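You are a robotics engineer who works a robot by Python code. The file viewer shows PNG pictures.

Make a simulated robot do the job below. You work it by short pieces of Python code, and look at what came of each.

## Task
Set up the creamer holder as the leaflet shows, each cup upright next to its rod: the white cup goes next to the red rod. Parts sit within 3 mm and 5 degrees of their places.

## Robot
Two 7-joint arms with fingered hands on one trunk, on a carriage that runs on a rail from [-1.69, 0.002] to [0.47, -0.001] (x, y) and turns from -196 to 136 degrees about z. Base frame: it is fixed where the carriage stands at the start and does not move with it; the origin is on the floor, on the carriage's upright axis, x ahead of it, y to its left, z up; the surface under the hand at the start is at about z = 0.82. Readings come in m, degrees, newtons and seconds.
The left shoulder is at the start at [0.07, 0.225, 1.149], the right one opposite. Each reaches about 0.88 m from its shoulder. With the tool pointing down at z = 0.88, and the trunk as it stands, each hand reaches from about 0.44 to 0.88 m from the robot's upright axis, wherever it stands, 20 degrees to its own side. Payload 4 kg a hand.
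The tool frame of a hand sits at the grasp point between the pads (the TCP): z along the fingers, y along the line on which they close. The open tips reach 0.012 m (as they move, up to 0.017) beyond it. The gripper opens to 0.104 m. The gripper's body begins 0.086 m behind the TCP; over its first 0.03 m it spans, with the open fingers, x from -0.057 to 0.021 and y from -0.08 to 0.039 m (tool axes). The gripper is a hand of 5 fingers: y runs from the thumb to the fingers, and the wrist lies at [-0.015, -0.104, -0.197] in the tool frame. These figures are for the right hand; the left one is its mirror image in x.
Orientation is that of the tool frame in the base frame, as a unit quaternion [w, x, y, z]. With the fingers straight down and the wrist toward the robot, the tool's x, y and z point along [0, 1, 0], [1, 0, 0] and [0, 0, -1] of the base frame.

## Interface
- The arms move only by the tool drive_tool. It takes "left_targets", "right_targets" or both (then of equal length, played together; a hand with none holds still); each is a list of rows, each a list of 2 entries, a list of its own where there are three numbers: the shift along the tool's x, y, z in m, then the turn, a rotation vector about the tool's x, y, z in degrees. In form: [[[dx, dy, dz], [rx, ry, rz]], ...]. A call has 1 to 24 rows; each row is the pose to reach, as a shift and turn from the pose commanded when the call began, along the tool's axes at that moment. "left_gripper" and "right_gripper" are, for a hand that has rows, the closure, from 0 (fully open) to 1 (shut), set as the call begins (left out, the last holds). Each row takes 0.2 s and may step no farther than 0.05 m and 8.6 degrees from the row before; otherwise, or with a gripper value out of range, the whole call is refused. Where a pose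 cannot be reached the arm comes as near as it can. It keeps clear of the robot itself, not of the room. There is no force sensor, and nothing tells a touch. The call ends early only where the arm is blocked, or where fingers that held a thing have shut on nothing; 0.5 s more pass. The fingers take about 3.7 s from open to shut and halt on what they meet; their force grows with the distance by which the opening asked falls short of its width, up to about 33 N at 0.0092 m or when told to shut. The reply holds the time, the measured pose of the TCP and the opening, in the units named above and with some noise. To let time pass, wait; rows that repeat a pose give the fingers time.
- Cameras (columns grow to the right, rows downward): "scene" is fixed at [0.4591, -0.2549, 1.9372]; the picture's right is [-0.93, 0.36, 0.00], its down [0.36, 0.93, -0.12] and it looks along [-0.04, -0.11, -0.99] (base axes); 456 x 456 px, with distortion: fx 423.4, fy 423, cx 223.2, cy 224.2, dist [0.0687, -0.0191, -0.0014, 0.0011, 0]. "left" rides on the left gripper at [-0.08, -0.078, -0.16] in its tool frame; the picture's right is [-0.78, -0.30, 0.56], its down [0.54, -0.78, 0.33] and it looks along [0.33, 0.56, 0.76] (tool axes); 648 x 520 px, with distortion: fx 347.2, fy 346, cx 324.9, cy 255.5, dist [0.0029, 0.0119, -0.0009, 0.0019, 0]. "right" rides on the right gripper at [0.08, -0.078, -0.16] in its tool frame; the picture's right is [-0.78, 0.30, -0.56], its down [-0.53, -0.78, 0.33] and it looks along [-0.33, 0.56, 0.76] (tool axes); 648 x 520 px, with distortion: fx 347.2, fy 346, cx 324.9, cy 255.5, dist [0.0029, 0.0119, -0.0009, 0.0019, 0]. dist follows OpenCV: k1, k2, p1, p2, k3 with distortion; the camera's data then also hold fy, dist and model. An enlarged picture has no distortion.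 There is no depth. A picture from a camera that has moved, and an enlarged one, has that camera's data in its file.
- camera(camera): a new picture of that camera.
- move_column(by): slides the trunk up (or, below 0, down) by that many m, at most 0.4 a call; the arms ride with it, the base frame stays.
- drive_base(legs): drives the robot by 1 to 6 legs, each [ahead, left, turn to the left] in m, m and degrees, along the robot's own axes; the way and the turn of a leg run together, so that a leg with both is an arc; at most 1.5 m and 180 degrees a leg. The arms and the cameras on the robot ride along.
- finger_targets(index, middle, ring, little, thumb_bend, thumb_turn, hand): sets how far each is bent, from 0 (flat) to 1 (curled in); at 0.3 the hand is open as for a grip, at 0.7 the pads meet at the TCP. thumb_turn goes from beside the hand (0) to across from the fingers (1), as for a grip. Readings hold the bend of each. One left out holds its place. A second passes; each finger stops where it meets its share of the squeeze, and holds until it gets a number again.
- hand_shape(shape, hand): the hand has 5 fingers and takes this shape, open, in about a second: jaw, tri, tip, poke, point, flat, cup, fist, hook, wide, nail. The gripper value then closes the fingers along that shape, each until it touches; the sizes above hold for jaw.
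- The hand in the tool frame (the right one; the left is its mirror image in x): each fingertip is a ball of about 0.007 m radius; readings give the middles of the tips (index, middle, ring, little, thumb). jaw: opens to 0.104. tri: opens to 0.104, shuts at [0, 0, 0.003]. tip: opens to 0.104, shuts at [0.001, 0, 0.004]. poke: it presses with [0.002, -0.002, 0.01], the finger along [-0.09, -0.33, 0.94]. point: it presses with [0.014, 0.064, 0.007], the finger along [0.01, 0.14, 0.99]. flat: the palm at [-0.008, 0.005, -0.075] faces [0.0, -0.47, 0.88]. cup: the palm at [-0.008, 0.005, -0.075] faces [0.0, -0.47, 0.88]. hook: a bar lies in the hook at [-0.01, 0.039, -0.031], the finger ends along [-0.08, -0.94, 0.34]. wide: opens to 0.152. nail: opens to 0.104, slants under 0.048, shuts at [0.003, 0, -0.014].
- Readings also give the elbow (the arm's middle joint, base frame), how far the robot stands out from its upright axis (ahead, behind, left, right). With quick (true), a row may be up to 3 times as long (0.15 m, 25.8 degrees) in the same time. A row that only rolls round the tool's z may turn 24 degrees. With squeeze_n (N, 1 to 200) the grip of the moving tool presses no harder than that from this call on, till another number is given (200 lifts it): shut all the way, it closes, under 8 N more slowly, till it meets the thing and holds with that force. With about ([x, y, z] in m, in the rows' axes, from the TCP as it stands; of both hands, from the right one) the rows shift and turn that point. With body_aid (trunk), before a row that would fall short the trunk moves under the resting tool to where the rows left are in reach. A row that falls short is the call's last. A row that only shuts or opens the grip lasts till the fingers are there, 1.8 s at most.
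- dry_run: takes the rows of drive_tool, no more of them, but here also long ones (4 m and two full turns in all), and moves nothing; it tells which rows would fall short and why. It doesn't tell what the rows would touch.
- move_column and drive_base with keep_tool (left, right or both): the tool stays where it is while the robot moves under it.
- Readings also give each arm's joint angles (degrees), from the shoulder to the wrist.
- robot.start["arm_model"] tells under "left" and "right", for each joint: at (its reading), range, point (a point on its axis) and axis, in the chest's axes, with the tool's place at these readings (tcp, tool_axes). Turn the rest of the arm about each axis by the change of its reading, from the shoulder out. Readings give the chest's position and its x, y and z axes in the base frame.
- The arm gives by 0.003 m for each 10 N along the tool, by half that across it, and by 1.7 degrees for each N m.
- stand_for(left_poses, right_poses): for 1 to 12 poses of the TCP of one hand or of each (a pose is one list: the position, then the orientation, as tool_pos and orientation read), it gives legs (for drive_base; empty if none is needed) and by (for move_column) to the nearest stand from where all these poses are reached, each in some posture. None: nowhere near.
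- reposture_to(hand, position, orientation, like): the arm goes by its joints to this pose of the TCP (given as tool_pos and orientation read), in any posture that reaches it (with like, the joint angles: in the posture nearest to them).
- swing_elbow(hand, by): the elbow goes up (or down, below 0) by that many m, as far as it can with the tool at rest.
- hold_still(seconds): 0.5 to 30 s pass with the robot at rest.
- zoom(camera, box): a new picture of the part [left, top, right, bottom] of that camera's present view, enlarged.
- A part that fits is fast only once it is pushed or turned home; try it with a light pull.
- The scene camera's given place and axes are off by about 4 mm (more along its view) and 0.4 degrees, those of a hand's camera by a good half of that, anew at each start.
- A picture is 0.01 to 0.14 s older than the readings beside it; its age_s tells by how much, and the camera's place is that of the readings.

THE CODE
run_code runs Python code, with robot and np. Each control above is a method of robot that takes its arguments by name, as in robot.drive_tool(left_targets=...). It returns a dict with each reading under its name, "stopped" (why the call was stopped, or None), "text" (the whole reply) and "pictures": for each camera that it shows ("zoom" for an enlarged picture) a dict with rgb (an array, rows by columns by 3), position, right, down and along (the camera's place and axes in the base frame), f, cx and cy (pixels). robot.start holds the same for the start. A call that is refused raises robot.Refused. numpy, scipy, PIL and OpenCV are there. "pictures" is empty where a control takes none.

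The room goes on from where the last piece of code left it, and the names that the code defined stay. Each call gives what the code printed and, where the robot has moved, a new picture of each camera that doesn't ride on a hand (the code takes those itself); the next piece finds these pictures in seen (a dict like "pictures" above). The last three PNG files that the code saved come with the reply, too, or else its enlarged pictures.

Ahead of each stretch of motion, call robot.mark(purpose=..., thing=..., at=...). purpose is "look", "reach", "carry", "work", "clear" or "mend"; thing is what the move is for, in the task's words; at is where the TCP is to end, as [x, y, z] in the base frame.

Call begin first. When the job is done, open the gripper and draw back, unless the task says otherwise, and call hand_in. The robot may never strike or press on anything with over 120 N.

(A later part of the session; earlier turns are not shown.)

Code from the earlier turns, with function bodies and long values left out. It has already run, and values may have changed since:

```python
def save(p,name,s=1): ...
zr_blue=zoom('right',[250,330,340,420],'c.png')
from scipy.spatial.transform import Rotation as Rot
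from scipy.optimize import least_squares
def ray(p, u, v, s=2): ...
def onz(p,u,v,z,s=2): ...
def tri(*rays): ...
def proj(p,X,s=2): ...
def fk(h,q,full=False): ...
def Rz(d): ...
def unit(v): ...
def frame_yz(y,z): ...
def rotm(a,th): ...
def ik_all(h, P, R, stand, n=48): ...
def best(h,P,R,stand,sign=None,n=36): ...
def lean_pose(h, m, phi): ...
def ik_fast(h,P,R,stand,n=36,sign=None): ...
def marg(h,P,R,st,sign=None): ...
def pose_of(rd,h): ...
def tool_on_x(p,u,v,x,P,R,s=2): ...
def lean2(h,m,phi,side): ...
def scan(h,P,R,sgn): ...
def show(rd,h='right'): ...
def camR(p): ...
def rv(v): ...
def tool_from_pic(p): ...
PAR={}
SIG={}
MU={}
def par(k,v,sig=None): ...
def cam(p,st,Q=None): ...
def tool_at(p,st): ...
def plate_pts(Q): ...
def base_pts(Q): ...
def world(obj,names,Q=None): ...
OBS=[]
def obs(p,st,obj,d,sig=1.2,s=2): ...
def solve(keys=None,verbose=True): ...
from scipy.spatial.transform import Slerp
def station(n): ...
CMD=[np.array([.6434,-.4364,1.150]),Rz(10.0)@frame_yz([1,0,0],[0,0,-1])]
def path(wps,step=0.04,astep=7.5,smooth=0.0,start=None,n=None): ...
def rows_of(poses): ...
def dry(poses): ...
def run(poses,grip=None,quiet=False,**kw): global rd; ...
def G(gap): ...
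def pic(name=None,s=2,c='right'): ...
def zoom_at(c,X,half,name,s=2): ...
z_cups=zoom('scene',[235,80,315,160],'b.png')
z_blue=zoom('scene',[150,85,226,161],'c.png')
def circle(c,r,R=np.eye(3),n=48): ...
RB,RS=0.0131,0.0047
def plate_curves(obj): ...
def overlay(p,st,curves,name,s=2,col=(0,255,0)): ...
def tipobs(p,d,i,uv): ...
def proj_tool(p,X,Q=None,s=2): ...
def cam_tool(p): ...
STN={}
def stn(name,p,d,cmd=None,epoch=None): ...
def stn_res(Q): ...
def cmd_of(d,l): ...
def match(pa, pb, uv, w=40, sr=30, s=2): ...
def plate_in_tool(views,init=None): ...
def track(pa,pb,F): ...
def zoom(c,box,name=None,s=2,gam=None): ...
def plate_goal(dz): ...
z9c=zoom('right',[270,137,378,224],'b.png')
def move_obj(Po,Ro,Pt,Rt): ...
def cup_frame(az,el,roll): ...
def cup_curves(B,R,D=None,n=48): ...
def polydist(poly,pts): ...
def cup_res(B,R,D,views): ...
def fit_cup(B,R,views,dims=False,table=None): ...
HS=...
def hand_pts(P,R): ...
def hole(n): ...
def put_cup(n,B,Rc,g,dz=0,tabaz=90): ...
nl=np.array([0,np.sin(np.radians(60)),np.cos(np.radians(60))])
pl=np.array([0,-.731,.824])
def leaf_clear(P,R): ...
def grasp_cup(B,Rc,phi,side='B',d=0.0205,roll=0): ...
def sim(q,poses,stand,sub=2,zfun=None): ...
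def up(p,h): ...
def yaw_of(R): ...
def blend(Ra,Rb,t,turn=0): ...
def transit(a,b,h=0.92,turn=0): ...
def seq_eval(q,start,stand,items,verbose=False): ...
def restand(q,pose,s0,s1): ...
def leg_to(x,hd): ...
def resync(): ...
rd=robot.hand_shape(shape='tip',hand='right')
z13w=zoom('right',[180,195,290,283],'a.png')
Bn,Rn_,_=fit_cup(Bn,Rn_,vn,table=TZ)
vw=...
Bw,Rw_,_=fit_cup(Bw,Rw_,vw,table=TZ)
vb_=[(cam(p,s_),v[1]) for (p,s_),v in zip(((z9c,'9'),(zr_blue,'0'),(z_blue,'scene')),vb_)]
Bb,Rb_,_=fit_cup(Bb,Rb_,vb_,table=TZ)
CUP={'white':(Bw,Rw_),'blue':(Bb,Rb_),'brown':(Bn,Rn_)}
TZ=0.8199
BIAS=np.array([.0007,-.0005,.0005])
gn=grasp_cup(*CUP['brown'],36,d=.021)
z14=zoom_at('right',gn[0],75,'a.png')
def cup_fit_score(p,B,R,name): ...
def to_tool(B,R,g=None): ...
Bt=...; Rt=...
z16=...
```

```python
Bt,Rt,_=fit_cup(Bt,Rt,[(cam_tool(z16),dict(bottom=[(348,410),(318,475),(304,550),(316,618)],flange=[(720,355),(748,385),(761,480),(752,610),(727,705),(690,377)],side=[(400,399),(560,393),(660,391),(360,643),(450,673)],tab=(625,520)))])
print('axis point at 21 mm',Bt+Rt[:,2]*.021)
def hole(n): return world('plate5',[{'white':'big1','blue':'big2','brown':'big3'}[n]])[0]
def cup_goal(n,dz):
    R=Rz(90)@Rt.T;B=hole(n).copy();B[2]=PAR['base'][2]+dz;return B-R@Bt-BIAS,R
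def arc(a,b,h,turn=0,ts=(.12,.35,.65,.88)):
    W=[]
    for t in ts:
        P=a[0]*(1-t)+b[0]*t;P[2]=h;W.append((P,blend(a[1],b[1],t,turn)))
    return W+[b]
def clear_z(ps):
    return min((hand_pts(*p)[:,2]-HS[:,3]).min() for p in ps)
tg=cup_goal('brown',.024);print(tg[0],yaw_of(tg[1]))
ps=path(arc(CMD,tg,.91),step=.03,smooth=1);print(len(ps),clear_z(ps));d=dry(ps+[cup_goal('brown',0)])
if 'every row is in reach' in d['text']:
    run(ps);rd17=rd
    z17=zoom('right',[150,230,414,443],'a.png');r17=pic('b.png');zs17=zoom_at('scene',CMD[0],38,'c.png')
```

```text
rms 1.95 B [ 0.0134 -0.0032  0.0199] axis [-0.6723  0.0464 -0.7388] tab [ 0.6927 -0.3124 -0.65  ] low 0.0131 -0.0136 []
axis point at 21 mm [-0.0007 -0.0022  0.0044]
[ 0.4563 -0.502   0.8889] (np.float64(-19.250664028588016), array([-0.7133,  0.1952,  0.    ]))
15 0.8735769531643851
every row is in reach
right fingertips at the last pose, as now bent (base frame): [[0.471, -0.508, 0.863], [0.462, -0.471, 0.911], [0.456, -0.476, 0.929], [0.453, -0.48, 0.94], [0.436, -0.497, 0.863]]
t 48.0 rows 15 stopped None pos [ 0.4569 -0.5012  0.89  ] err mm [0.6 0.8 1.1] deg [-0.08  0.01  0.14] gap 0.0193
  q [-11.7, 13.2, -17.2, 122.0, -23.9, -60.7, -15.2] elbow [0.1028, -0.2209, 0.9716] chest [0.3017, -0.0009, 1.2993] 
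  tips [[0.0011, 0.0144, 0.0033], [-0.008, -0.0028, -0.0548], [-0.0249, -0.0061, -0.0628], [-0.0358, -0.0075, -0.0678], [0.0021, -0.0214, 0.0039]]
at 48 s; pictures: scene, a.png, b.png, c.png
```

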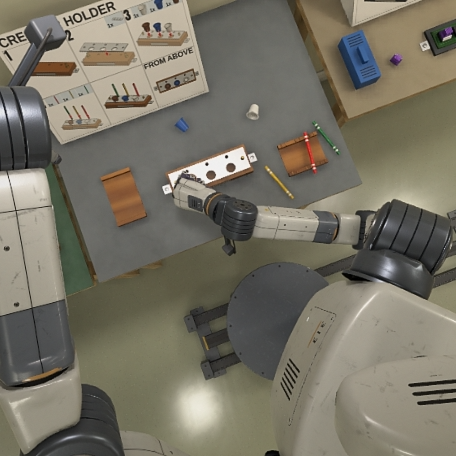

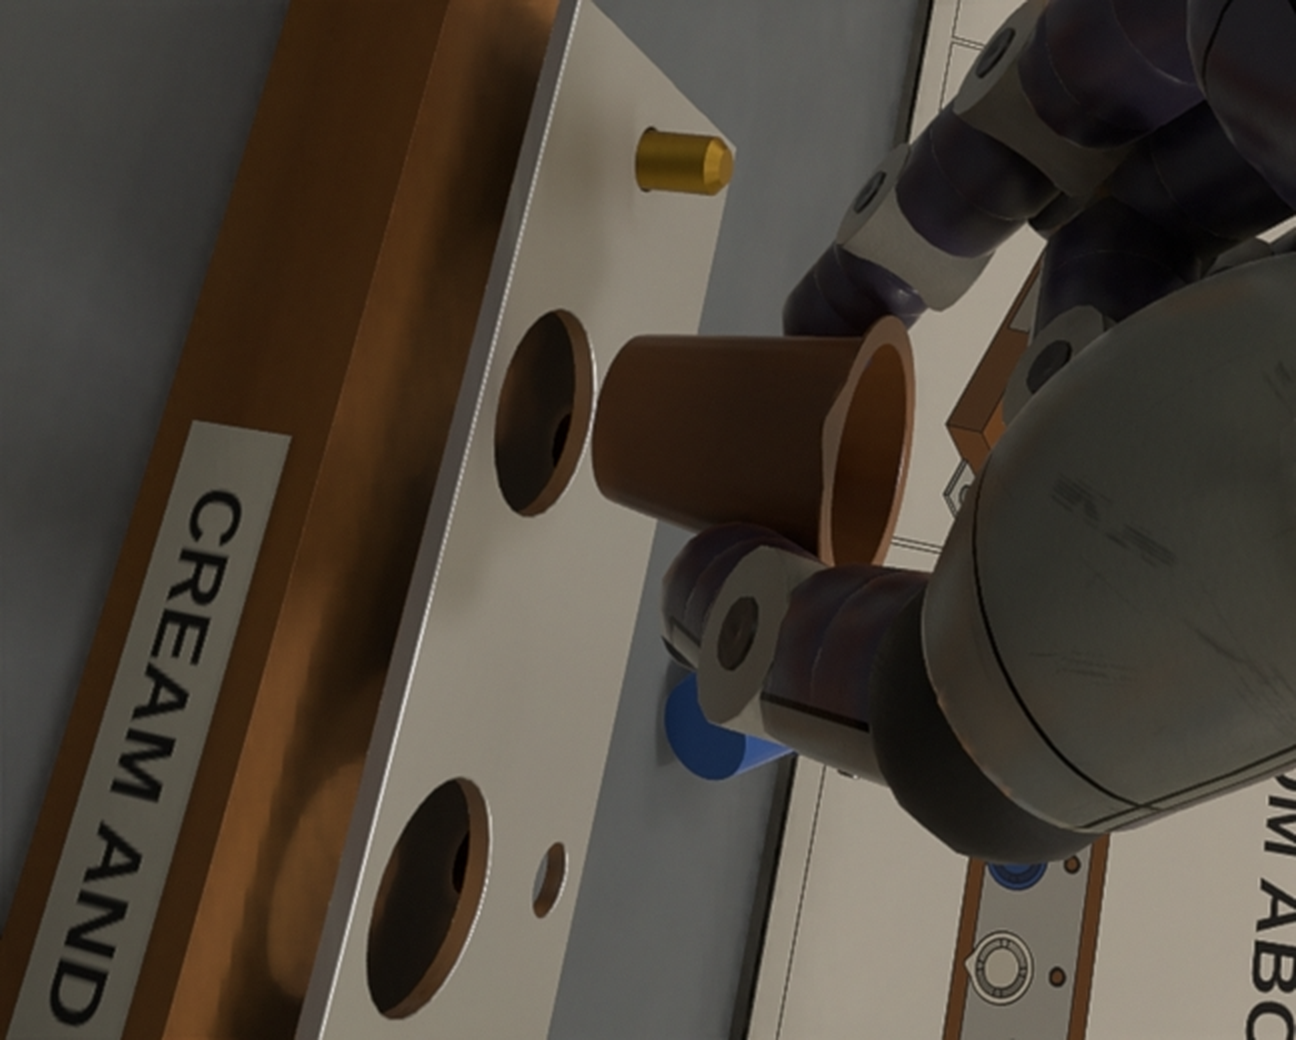

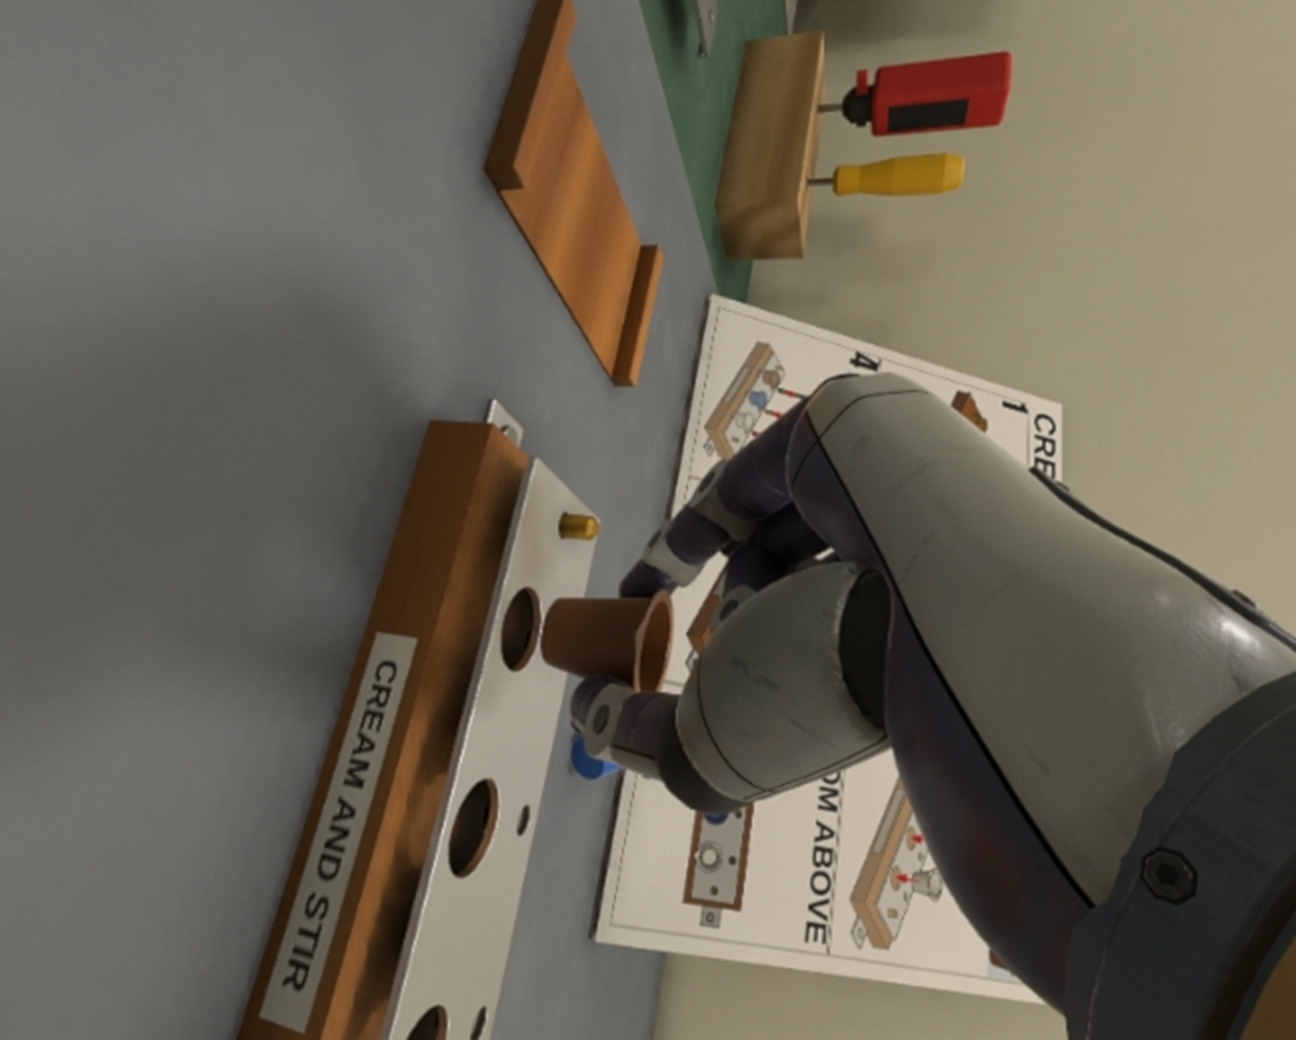

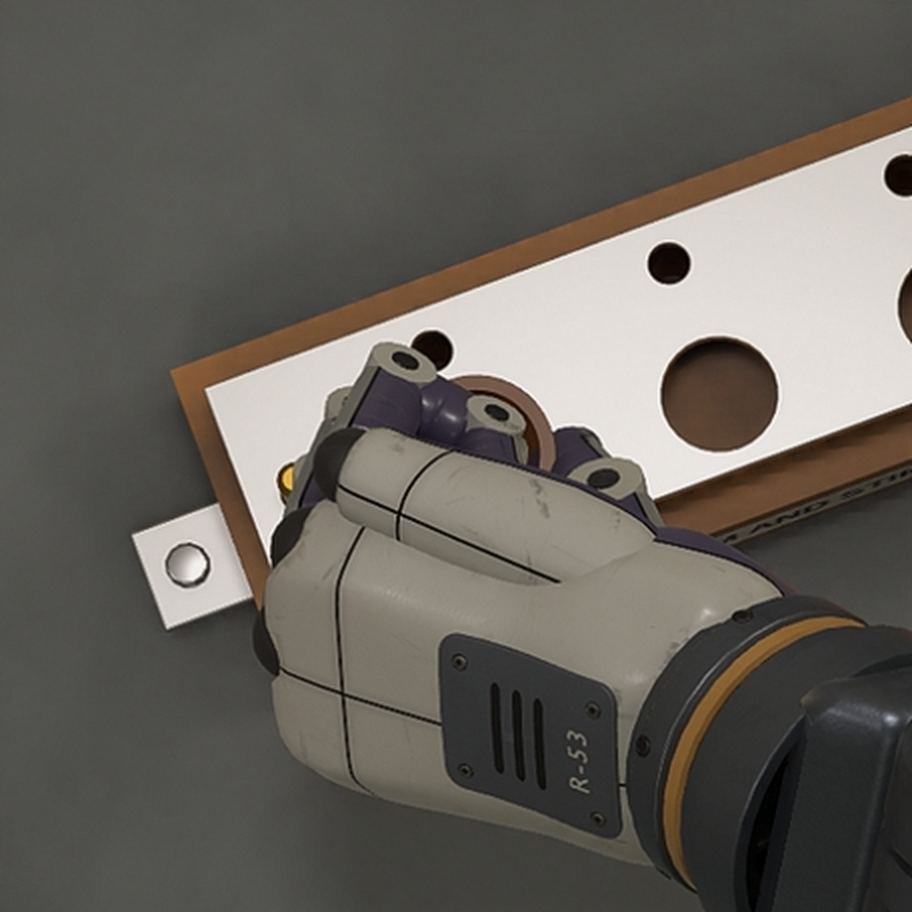

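```python
def solve_station(n,rims=()):
    O=[o for o in OBS if o[1]==n];(P,R),(Pd,Rd),cmd,ep=STN[n]
    def res(x):
        Q=dict(PAR);Q['st_'+n]=x
        r=[((proj(cam(p,st,Q),world(obj,nm,Q),s)-uv)/sig).ravel() for p,st,obj,nm,uv,sig,s in O]
        for p,k,rad,pts in rims: r.append(polydist(proj(cam(p,n,Q),circle(world('plate5',[k])[0],rad,n=96)),np.array(pts,float))/1.5)
        r+=[x/SIG['st_'+n],(P+x[:3]-Pd)/.0008]
        return np.concatenate(r)
    o=least_squares(res,PAR['st_'+n],x_scale=1e-3,loss='soft_l1',f_scale=2);PAR['st_'+n]=o.x;print('station',o.x,'res',o.fun.round(1),'tool-cmd',P+o.x[:3]-cmd[0])
stn('17',z17,rd17,tuple(CMD),'b')
obs(z17,'17','plate5',dict(c4=(736,148),s2=(550,879)),sig=2);obs(z17,'17','base',dict(pin1=(725,165)),sig=2)
obs(r17,'17','base',dict(b4=(491,422)));obs(r17,'17','plate5',dict(c3=(537,457)));obs(r17,'17','free',dict(lf=(597,941),tray2=(636,385),rA=(512,189)),sig=2)
obs(zs17,'scene','plate5',dict(c4=(205,389),s2=(669,263),big2=(720,394)),sig=.8);obs(zs17,'scene','base',dict(b1=(171,372),tab1=(132,533),tab2=(166,629)),sig=1)
solve(verbose=False);print([(k,PAR[k]) for k in ('st_17','mount','plate5','base')])
solve_station('17',[(z17,'big3',RB,[(494,430),(597,390),(560,309),(529,517)]),(z17,'big2',RB,[(366,950),(493,845),(462,777),(393,1019)])])
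P,R=tool_at(z17,'17')
Bc,Rc,_=fit_cup(P+R@Bt,R@Rt,[(cam(z17,'17'),dict(bottom=[(625,343),(602,390),(593,445),(602,490)],flange=[(891,315),(908,335),(915,400),(905,490),(886,555),(868,335)],side=[(660,335),(760,337),(845,338),(630,507),(690,530)],tab=(822,430))),
 (cam(zs17,'scene'),dict(flange=[(460,378),(485,375),(515,386),(540,408),(553,435),(555,458)]))])
print('bottom-hole',Bc-hole('brown'),'top-hole',Bc+Rc[:,2]*.03-hole('brown'))
overlay(z17,'17',cup_curves(Bc,Rc)+plate_curves('plate5'),'a.png')
```

```text
[('st_17', array([ 0.    , -0.0018, -0.0009,  0.0007, -0.0004, -0.0003])), ('mount', array([-0.0002,  0.0004,  0.0003, -0.0029,  0.004 , -0.    ])), ('plate5', array([ 0.3988, -0.5172,  0.8538,  0.0034, -0.0008, -0.0003])), ('base', array([ 0.399 , -0.5176,  0.8416, -0.0033]))]
station [-0.0002 -0.0007 -0.0005  0.0003 -0.0007 -0.0003] res [  0.1   0.1   0.6  -0.8  -0.    1.1   1.6   1.3   0.4   0.5  -0.6  -0.2  -0.2   1.    0.8 -10.2  -0.7   0.1  -2.7  -2.1  -0.4  -0.3  -3.6  -2.1  -0.2  -0.8
  -0.6   0.2  -0.6  -0.2  -0.8   2.    1.1] tool-cmd [-0.      0.0024  0.002 ]
rms 1.97 B [ 0.4542 -0.5006  0.8671] axis [-0.0337 -0.0225  0.9992] tab [-0.0104  0.9997  0.0222] low 0.8667 0.8962 []
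bottom-hole [0.0003 0.0044 0.0132] top-hole [-0.0007  0.0037  0.0432]
at 48 s; pictures: a.png
```

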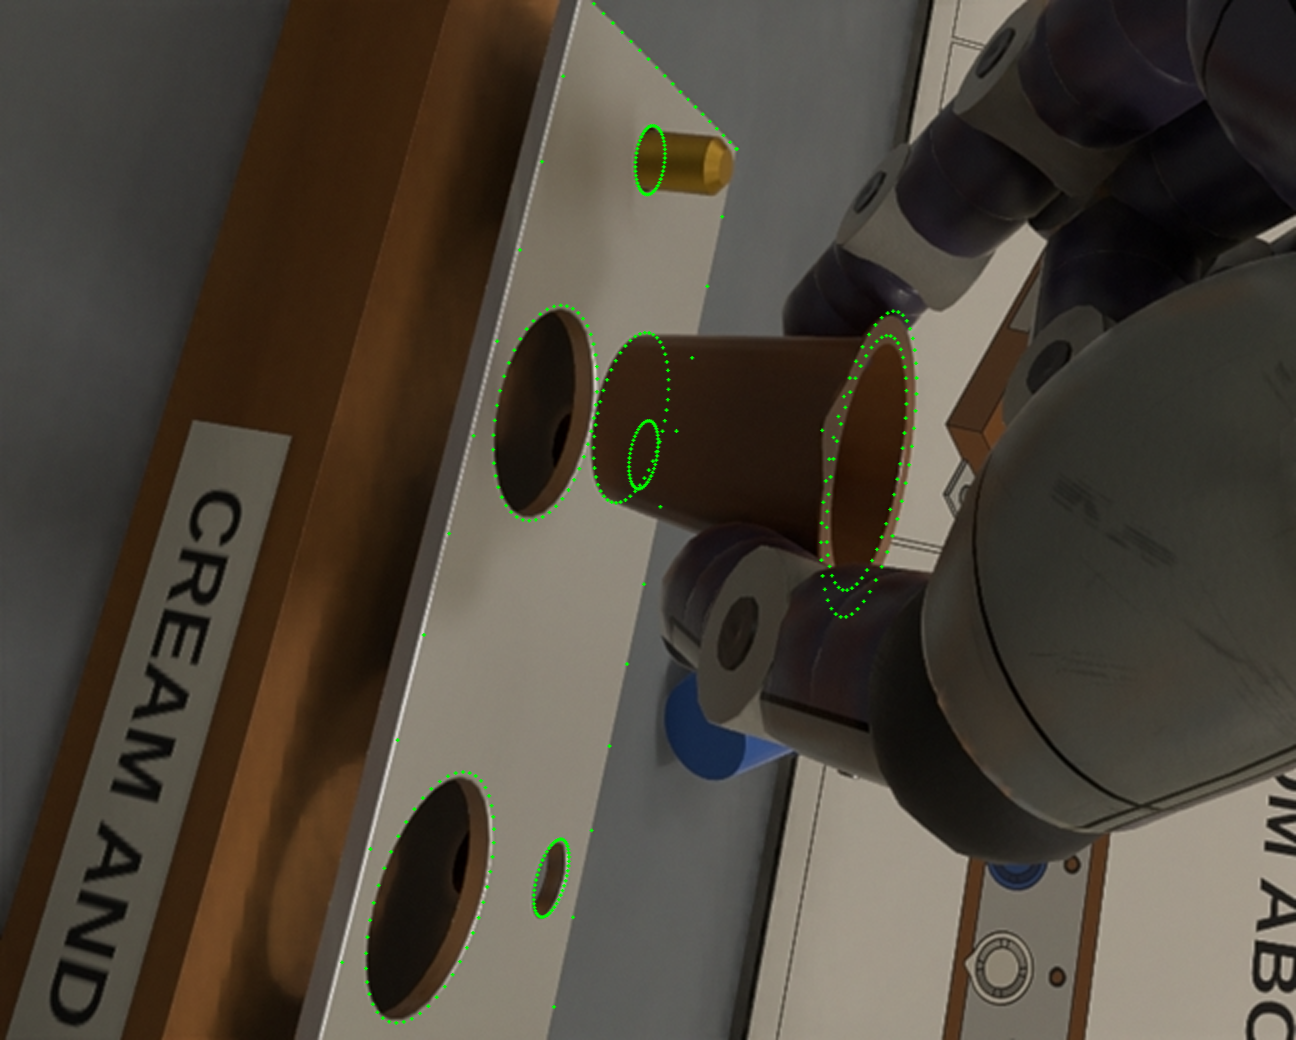

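```python
RB=0.0126
OBS[:]=[o for o in OBS if not(o[0] is r17 and o[2]=='free')];obs(r17,'17','free',dict(lf=(597,941),tray2=(636,385)),sig=2)
solve(verbose=False)
solve_station('17',[(z17,'big3',RB,[(494,430),(597,390),(560,309),(529,517)]),(z17,'big2',RB,[(366,950),(493,845),(462,777),(393,1019)])])
vb_=[(cam(p,s_),v[1]) for (p,s_),v in zip(((z9c,'9'),(zr_blue,'0'),(z_blue,'scene')),vb_)];_,_,D1=fit_cup(Bb,Rb_,vb_,dims=True)
vw=[(cam(p,s_),v[1]) for (p,s_),v in zip(((z_cups,'scene'),(z13w,'13')),vw)];_,_,D2=fit_cup(Bw,Rw_,vw,dims=True)
CD=(D1+D2)/2
v17=[(cam(z17,'17'),dict(bottom=[(625,343),(602,390),(593,445),(602,490)],flange=[(891,315),(908,335),(915,400),(905,490),(886,555),(868,335)],side=[(660,335),(760,337),(845,338),(630,507),(690,530)],tab=(822,430))),
 (cam(zs17,'scene'),dict(flange=[(460,378),(485,375),(515,386),(540,408),(553,435),(555,458)]))]
fit_cup(Bc,Rc,v17[:1]);Bc,Rc,_=fit_cup(Bc,Rc,v17)
print('bottom-hole',Bc-hole('brown'),'top-hole',Bc+Rc[:,2]*.03-hole('brown'))
q=dict(zs17);q['rgb']=np.clip((zs17['rgb']/255.)**.6*280,0,255);overlay(q,'scene',cup_curves(Bc,Rc)[2:]+plate_curves('plate5'),'a.png',s=3)
```

```text
station [-0.0001 -0.0014 -0.0009  0.0004 -0.0004 -0.0004] res [ 0.3 -0.4  0.4 -0.1  0.2  0.6  1.4  0.6  0.3 -0.1 -0.5 -0.1 -0.   0.6  0.3  1.4 -0.4  0.5  0.6  1.5  0.3 -0.3 -0.1 -1.6 -1.   0.3 -0.3 -0.3 -0.7  1.1  0.7] tool-cmd [0.0001 0.0017 0.0016]
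rms 1.25 B [ 0.415  -0.6498  0.8285] axis [ 0.4266 -0.8739  0.2331] tab [-0.2072  0.1565  0.9657] low 0.8188 0.8188 [0.01   0.0143 0.0171 0.0302 0.0216]
rms 0.91 B [ 0.221  -0.6436  0.8294] axis [0.5427 0.804  0.2432] tab [-0.0215 -0.2761  0.9609] low 0.8195 0.8199 [0.0102 0.0144 0.0172 0.0302 0.0209]
rms 1.52 B [ 0.4545 -0.5036  0.8659] axis [-0.0432 -0.0157  0.9989] tab [0.0063 0.9999 0.016 ] low 0.8654 0.8949 []
rms 2.48 B [ 0.4543 -0.501   0.8668] axis [-0.0351 -0.0207  0.9992] tab [-0.0106  0.9997  0.0204] low 0.8664 0.8959 []
bottom-hole [0.0004 0.004  0.013 ] top-hole [-0.0006  0.0034  0.043 ]
at 48 s; pictures: a.png
```

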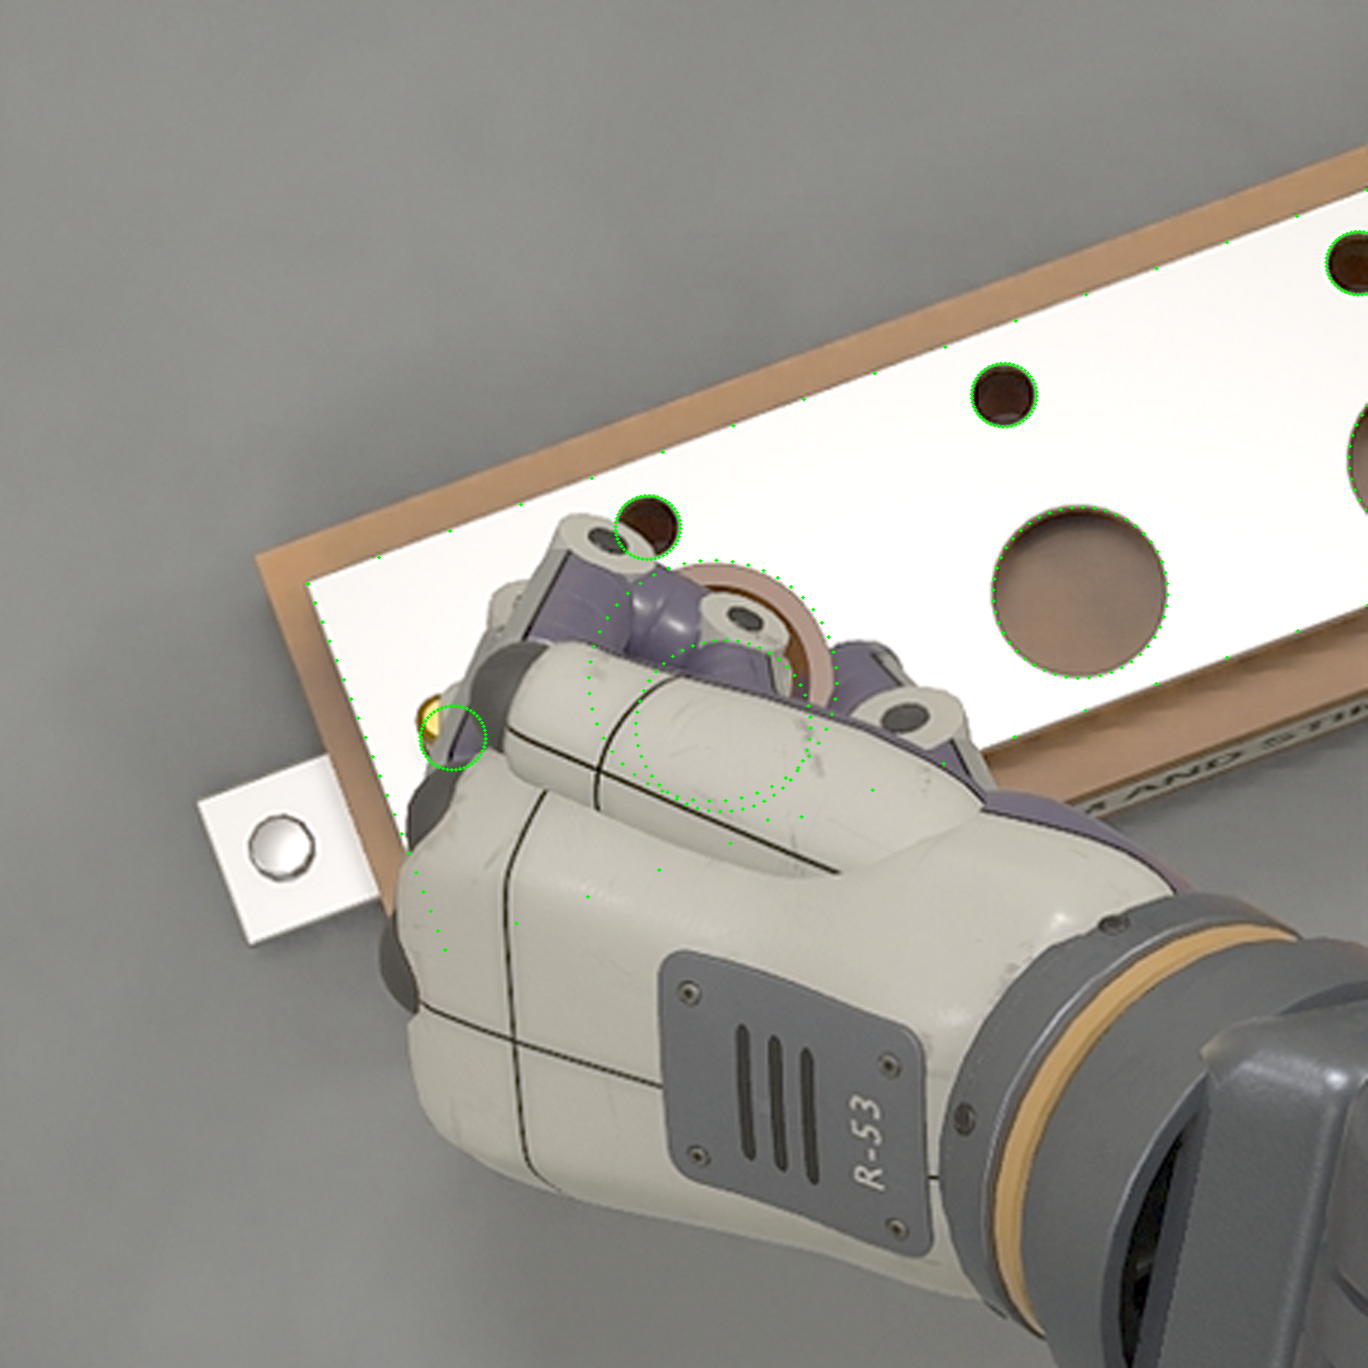

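```python
CD=np.array([.0100,.0142,.0170,.0301,.0211])
def cup_to(n,dz,Bc,Rc):
    B=hole(n).copy();B[2]=PAR['base'][2]+dz;return move_obj(Bc,Rc,B,Rz(90))
Bc,Rc,_=fit_cup(Bc,Rc,v17)
ps=[cup_to('brown',z,Bc,Rc) for z in (.021,.016,.011,.006,.002)]
Bt,Rt=to_tool(Bc,Rc,tool_at(z17,'17'))
run(ps);rd18=rd
z18=zoom('right',[190,210,440,410],'a.png',gam=.75);r18=pic();zs18=zoom_at('scene',hole('brown'),38,None);save(np.clip((zs18['rgb']/255.)**.7*270,0,255),'b.png',2)
```

```text
rms 1.81 B [ 0.4542 -0.5009  0.8669] axis [-0.0347 -0.0189  0.9992] tab [-0.0067  0.9998  0.0187] low 0.8665 0.8959 []
t 49.5 rows 5 stopped None pos [ 0.457  -0.5041  0.8664] err mm [0.3 1.6 0.9] deg [ 0.27 -0.02 -0.  ] gap 0.0206
  q [-11.6, 12.3, -17.6, 117.3, -27.1, -58.1, -13.8] elbow [0.105, -0.2171, 0.9686] chest [0.3017, -0.0012, 1.2993] 
  tips [[0.0011, 0.0144, 0.0033], [-0.008, -0.0028, -0.0548], [-0.0249, -0.0061, -0.0628], [-0.0358, -0.0075, -0.0678], [-0.0009, -0.0206, 0.0017]]
at 50 s; pictures: scene, a.png, b.png
```

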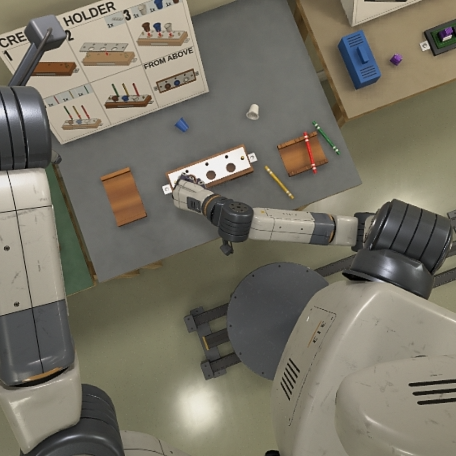

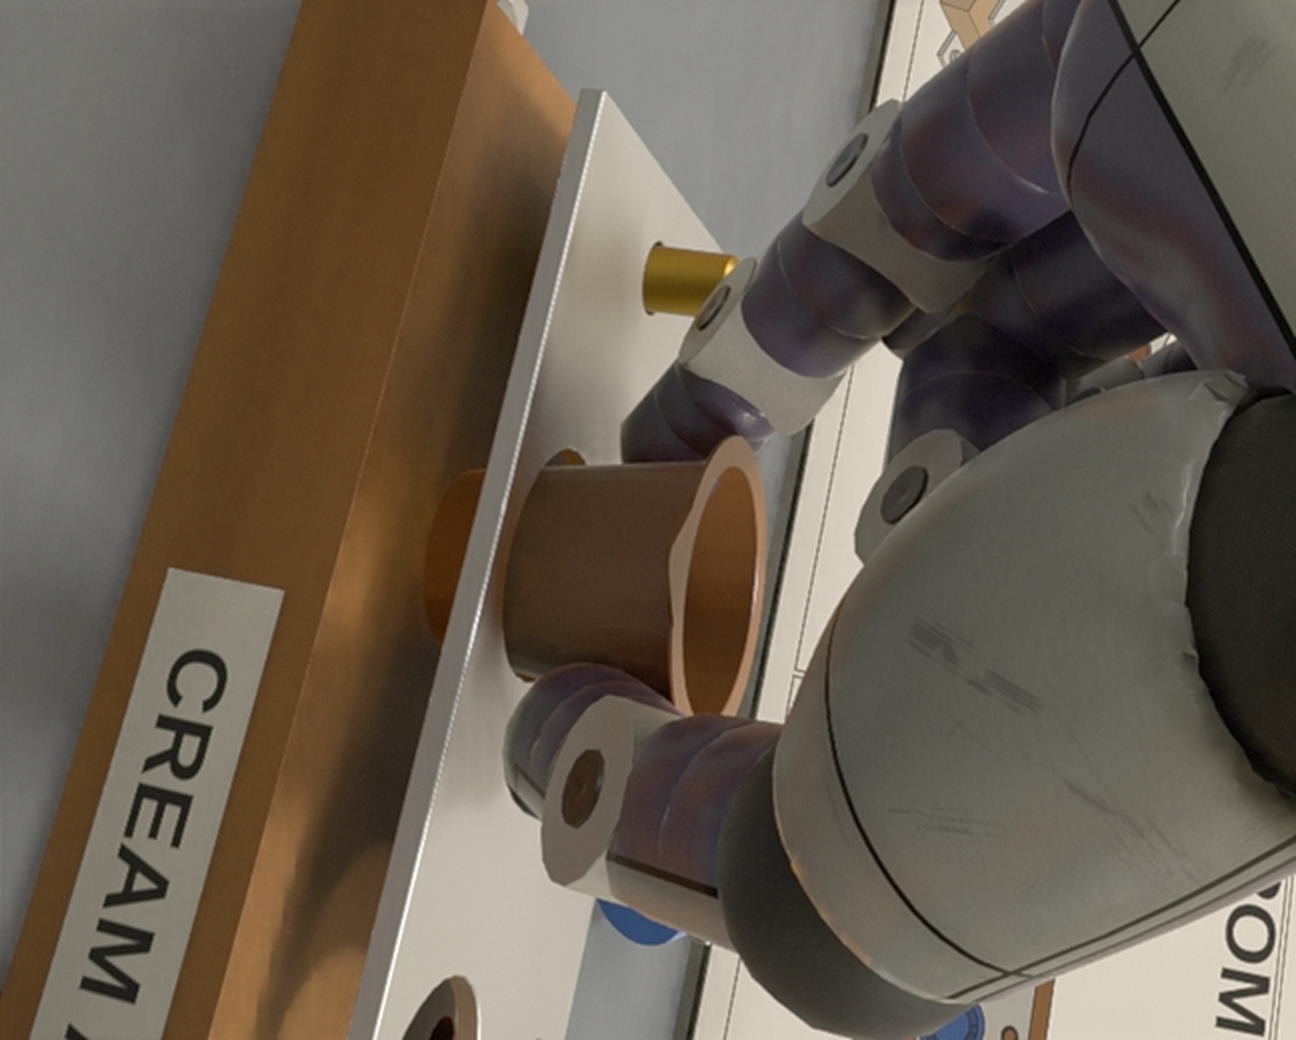

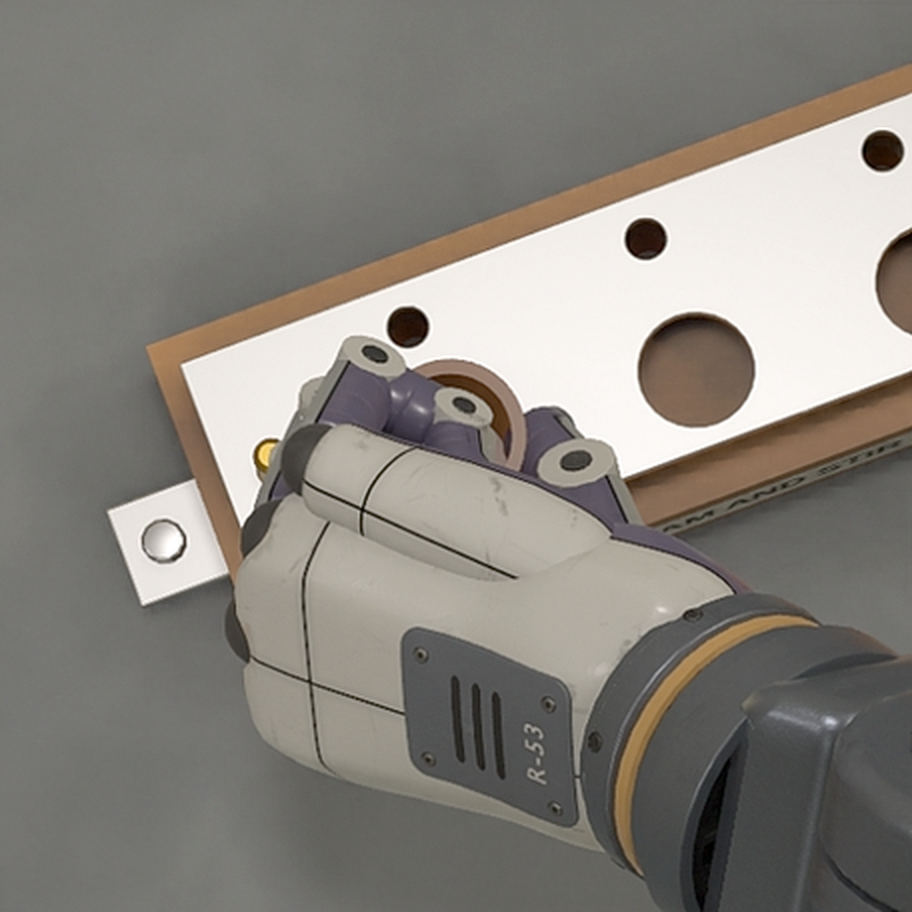

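```python
stn('18',z18,rd18,tuple(CMD),'b')
obs(z18,'18','plate5',dict(c3=(604,90)),sig=2)
par('pt_lab1',[.44,-.48,.838]);par('pt_lab2',[.44,-.48,.824])
for k,uv in (('lab1',(292,436)),('lab2',(193,420))):
    o,d=ray(cam(z17,'17'),*uv);yy=world('base',['b4'])[0][1]+.0003;PAR['pt_'+k]=o+d*(yy-o[1])/d[1];MU['pt_'+k]=PAR['pt_'+k].copy();SIG['pt_'+k]=np.array([.01,.0003,.01]);obs(z17,'17','free',{k:uv},sig=1.5);print(PAR['pt_'+k])
obs(z18,'18','free',dict(lab1=(284,591),lab2=(169,568)),sig=1.5)
solve_station('18',[(z18,'big3',RB,[(504,590),(570,449),(527,682)]),(z18,'big2',RB,[(456,976),(478,1020),(415,1015)]),(z18,'hB',RS,[(643,283),(659,242),(651,315)])])
P,R=tool_at(z18,'18')
Bc,Rc,_=fit_cup(P+R@Bt,R@Rt,[(cam(z18,'18'),dict(bottom=[(460,477),(433,525),(422,585),(432,630)],flange=[(736,436),(756,460),(766,540),(757,640),(738,700),(712,455)],side=[(560,465),(620,463),(690,462),(545,668)],tab=(668,560))),
 (cam(zs18,'scene'),dict(flange=[(430,363),(455,359),(485,369),(510,390),(524,420),(526,445)]))])
print('bottom-hole',Bc-hole('brown'),'above base',Bc[2]-PAR['base'][2])
```

```text
[ 0.4441 -0.4797  0.8371]
[ 0.4441 -0.4797  0.824 ]
station [-0.0004 -0.0002 -0.0002  0.0001  0.      0.    ] res [ 1.3  1.2  0.3  0.1 -0.5 -0.1 -0.2 -0.1  0.1  0.1 -0.7 -0.4 -0.8 -1.6 -1.2 -0.4 -0.2 -0.2  0.1  0.   0.  -0.2 -0.3 -0.1] tool-cmd [0.0001 0.0014 0.0008]
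rms 3.06 B [ 0.4529 -0.5057  0.8434] axis [0.0474 0.0065 0.9989] tab [-0.0057  1.     -0.0062] low 0.8429 0.8723 []
bottom-hole [-0.001  -0.0007 -0.0104] above base 0.0019092073049380431
at 50 s; pictures: none, as the robot has not moved
```

```python
tg=cup_to('brown',.0006,Bc,Rc);tg=((tg[0]*.8+CMD[0]*.2)*[1,1,0]+[0,0,tg[0][2]],Slerp([0,1],Rot.from_matrix([CMD[1],tg[1]]))(.7).as_matrix())
print(tg[0]-CMD[0]);run([tg],quiet=True)
def release_cup(n,yoff,gap=.0315):
    P,R=CMD;y=unit(R[:,1]*[1,1,0]);f=unit(-R[:,2]*[1,1,0]);P1=P+y*yoff
    end=P1+f*.026+[0,0,.045]
    robot.mark(purpose='clear',thing=n+' cup',at=end.round(4).tolist())
    run([(P+y*yoff*k,R) for k in (.2,.6,1)],grip=G(gap))
    return [(P1+f*a+[0,0,b],R) for a,b in ((.005,.001),(.013,.004),(.021,.014),(.025,.031),(.026,.045))]
out=release_cup('brown',-.0028)
z19=zoom('right',[190,210,440,410],'a.png',gam=.75)
```

```text
[-0.      0.0004 -0.0012]
t 50.2 rows 1 stopped None pos [ 0.4568 -0.5037  0.866 ] err mm [0.1 1.6 1.7] deg [ 0.09 -0.08  0.24] gap 0.0205
t 52.0 rows 3 stopped None pos [ 0.4554 -0.5021  0.8654] err mm [1.3 2.3 1.1] deg [-0.08 -0.02  0.3 ] gap 0.0307
  q [-12.9, 12.7, -17.0, 117.8, -26.9, -55.9, -12.4] elbow [0.1001, -0.2163, 0.9698] chest [0.3018, -0.0011, 1.2993] 
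  tips [[0.0, 0.0204, 0.0051], [-0.008, -0.0028, -0.0548], [-0.025, -0.0066, -0.0611], [-0.0358, -0.0075, -0.0678], [-0.001, -0.027, 0.0029]]
at 52 s; pictures: scene, a.png
```

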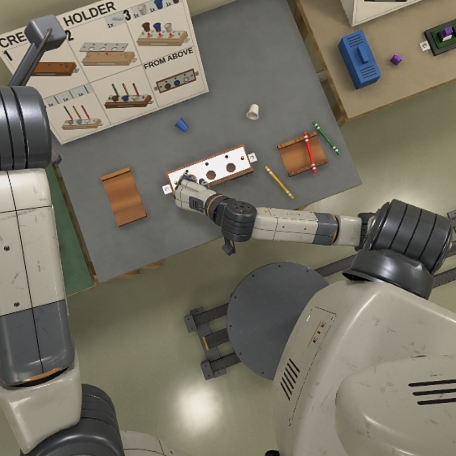

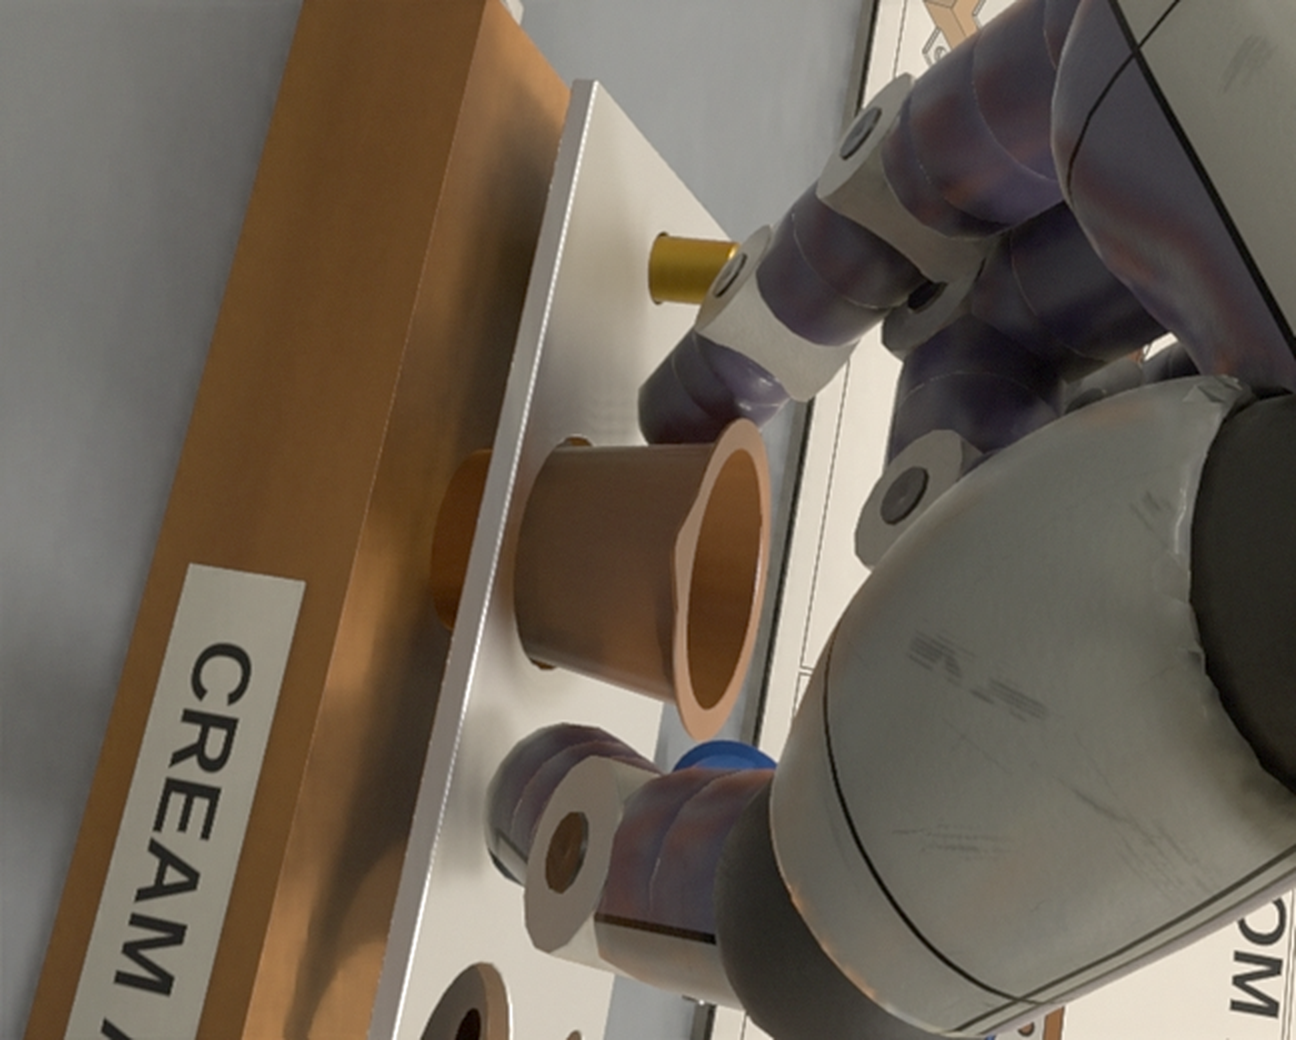

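```python
yy=unit(CMD[1][:,1]*[1,1,0]);out=[(p+yy*k,R) for (p,R),k in zip(out,(.0025,.003,.003,.003,.003))]
Bb,Rb_,_=fit_cup(Bb,Rb_,vb_,table=TZ);Bw,Rw_,_=fit_cup(Bw,Rw_,vw,table=TZ);CUP['blue']=(Bb,Rb_);CUP['white']=(Bw,Rw_)
st=(0.3018,-45.8,1.2993)
def arm_pts(q,st):
    p,r,pts,axs=fk('right',q,True);return pts@Rz(st[1]).T+[st[0],0,st[2]],axs@Rz(st[1]).T
for phi,roll in ((13,-7),(12,-4),(10,0),(12,0)):
    gb=grasp_cup(*CUP['blue'],phi,d=.021,roll=roll);pt=put_cup('blue',Bb,Rb_,gb)
    pre=(gb[0]+[0,0,.035],gb[1]);ps=path(arc(out[-1],pre,.925,ts=(.25,.5,.75)),start=out[-1],step=.035,smooth=1)
    w,q,Qs=sim(rd['right_joint angles'],out+ps+[gb],st);pts,axs=arm_pts(q,st)
    print(phi,roll,min(leaf_clear(*p).min() for p in ps+[gb]).round(3),round(w),q.round(),'wrist',((pts[5]-pl)@nl).round(3),'J6 axis.n',(axs[5]@nl).round(2),'elbow',pts[3],'cam at put',hand_pts(*pt)[17],'tips z',hand_pts(*gb)[[0,4],2])
```

```text
rms 1.41 B [ 0.4151 -0.6498  0.8287] axis [ 0.4269 -0.8744  0.2305] tab [-0.2157  0.1491  0.965 ] low 0.819 0.819 []
rms 1.29 B [ 0.221  -0.6436  0.8295] axis [0.5412 0.8057 0.2407] tab [-0.0263 -0.2699  0.9625] low 0.8198 0.8202 []
13 -7 0.03 17 [ 43.  27.  -7.  39.  55. -93. -83.] wrist 0.085 J6 axis.n -0.55 elbow [ 0.2366 -0.472   1.0905] cam at put [ 0.3623 -0.2932  0.8642] tips z [0.83   0.8372]
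12 -4 0.026 18 [ 43.  28.  -7.  38.  58. -93. -85.] wrist 0.081 J6 axis.n -0.55 elbow [ 0.2313 -0.4726  1.0902] cam at put [ 0.3513 -0.2954  0.8607] tips z [0.8313 0.8358]
10 0 0.023 18 [ 41.  29.  -7.  39.  63. -92. -88.] wrist 0.078 J6 axis.n -0.54 elbow [ 0.2219 -0.472   1.0877] cam at put [ 0.3368 -0.2994  0.8539] tips z [0.8331 0.8339]
12 0 0.017 18 [ 44.  28.  -7.  34.  62. -93. -89.] wrist 0.072 J6 axis.n -0.51 elbow [ 0.232  -0.4774  1.0965] cam at put [ 0.3368 -0.2992  0.8607] tips z [0.8332 0.8339]
at 52 s; pictures: none, as the robot has not moved
```

```python
run(out,quiet=True)
gb=grasp_cup(*CUP['blue'],13,d=.021,roll=-5);pre=(gb[0]+[0,0,.035]-BIAS,gb[1])
ps=path(arc(CMD,pre,.92,ts=(.25,.5,.8)),step=.035,smooth=1);print(len(ps),clear_z(ps[:-3]));d=dry(ps+[gb])
if 'every row is in reach' in d['text']:
    robot.mark(purpose='reach',thing='blue cup',at=gb[0].round(4).tolist())
    run(ps,grip=G(.047));rd20=rd
    z20=zoom('right',[180,250,420,442],'a.png',gam=.8);r20=pic('b.png');zs20=zoom('scene',[150,95,260,205],'c.png')
```

```text
t 53.6 rows 5 stopped None pos [ 0.4644 -0.478   0.9101] err mm [0.4 2.3 0.8] deg [-0.08 -0.02  0.3 ] gap 0.0287
11 0.8988551093431748
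every row is in reach
right fingertips at the last pose, as now bent (base frame): [[0.446, -0.658, 0.831], [0.434, -0.686, 0.883], [0.439, -0.703, 0.887], [0.444, -0.715, 0.892], [0.403, -0.678, 0.837]]
t 56.5 rows 11 stopped None pos [ 0.4249 -0.667   0.8742] err mm [0.8 1.7 2.9] deg [ 0.11 -0.02  0.02] gap 0.0445
  q [42.4, 29.8, -9.4, 45.4, 61.7, -96.9, -78.6] elbow [0.2204, -0.4763, 1.0932] chest [0.3019, -0.0008, 1.2992] 
  tips [[-0.0007, 0.0299, 0.0043], [-0.0087, -0.0046, -0.0467], [-0.0249, -0.0068, -0.0561], [-0.0368, -0.0076, -0.0615], [-0.0004, -0.0316, 0.0027]]
at 56 s; pictures: scene, a.png, b.png, c.png
```

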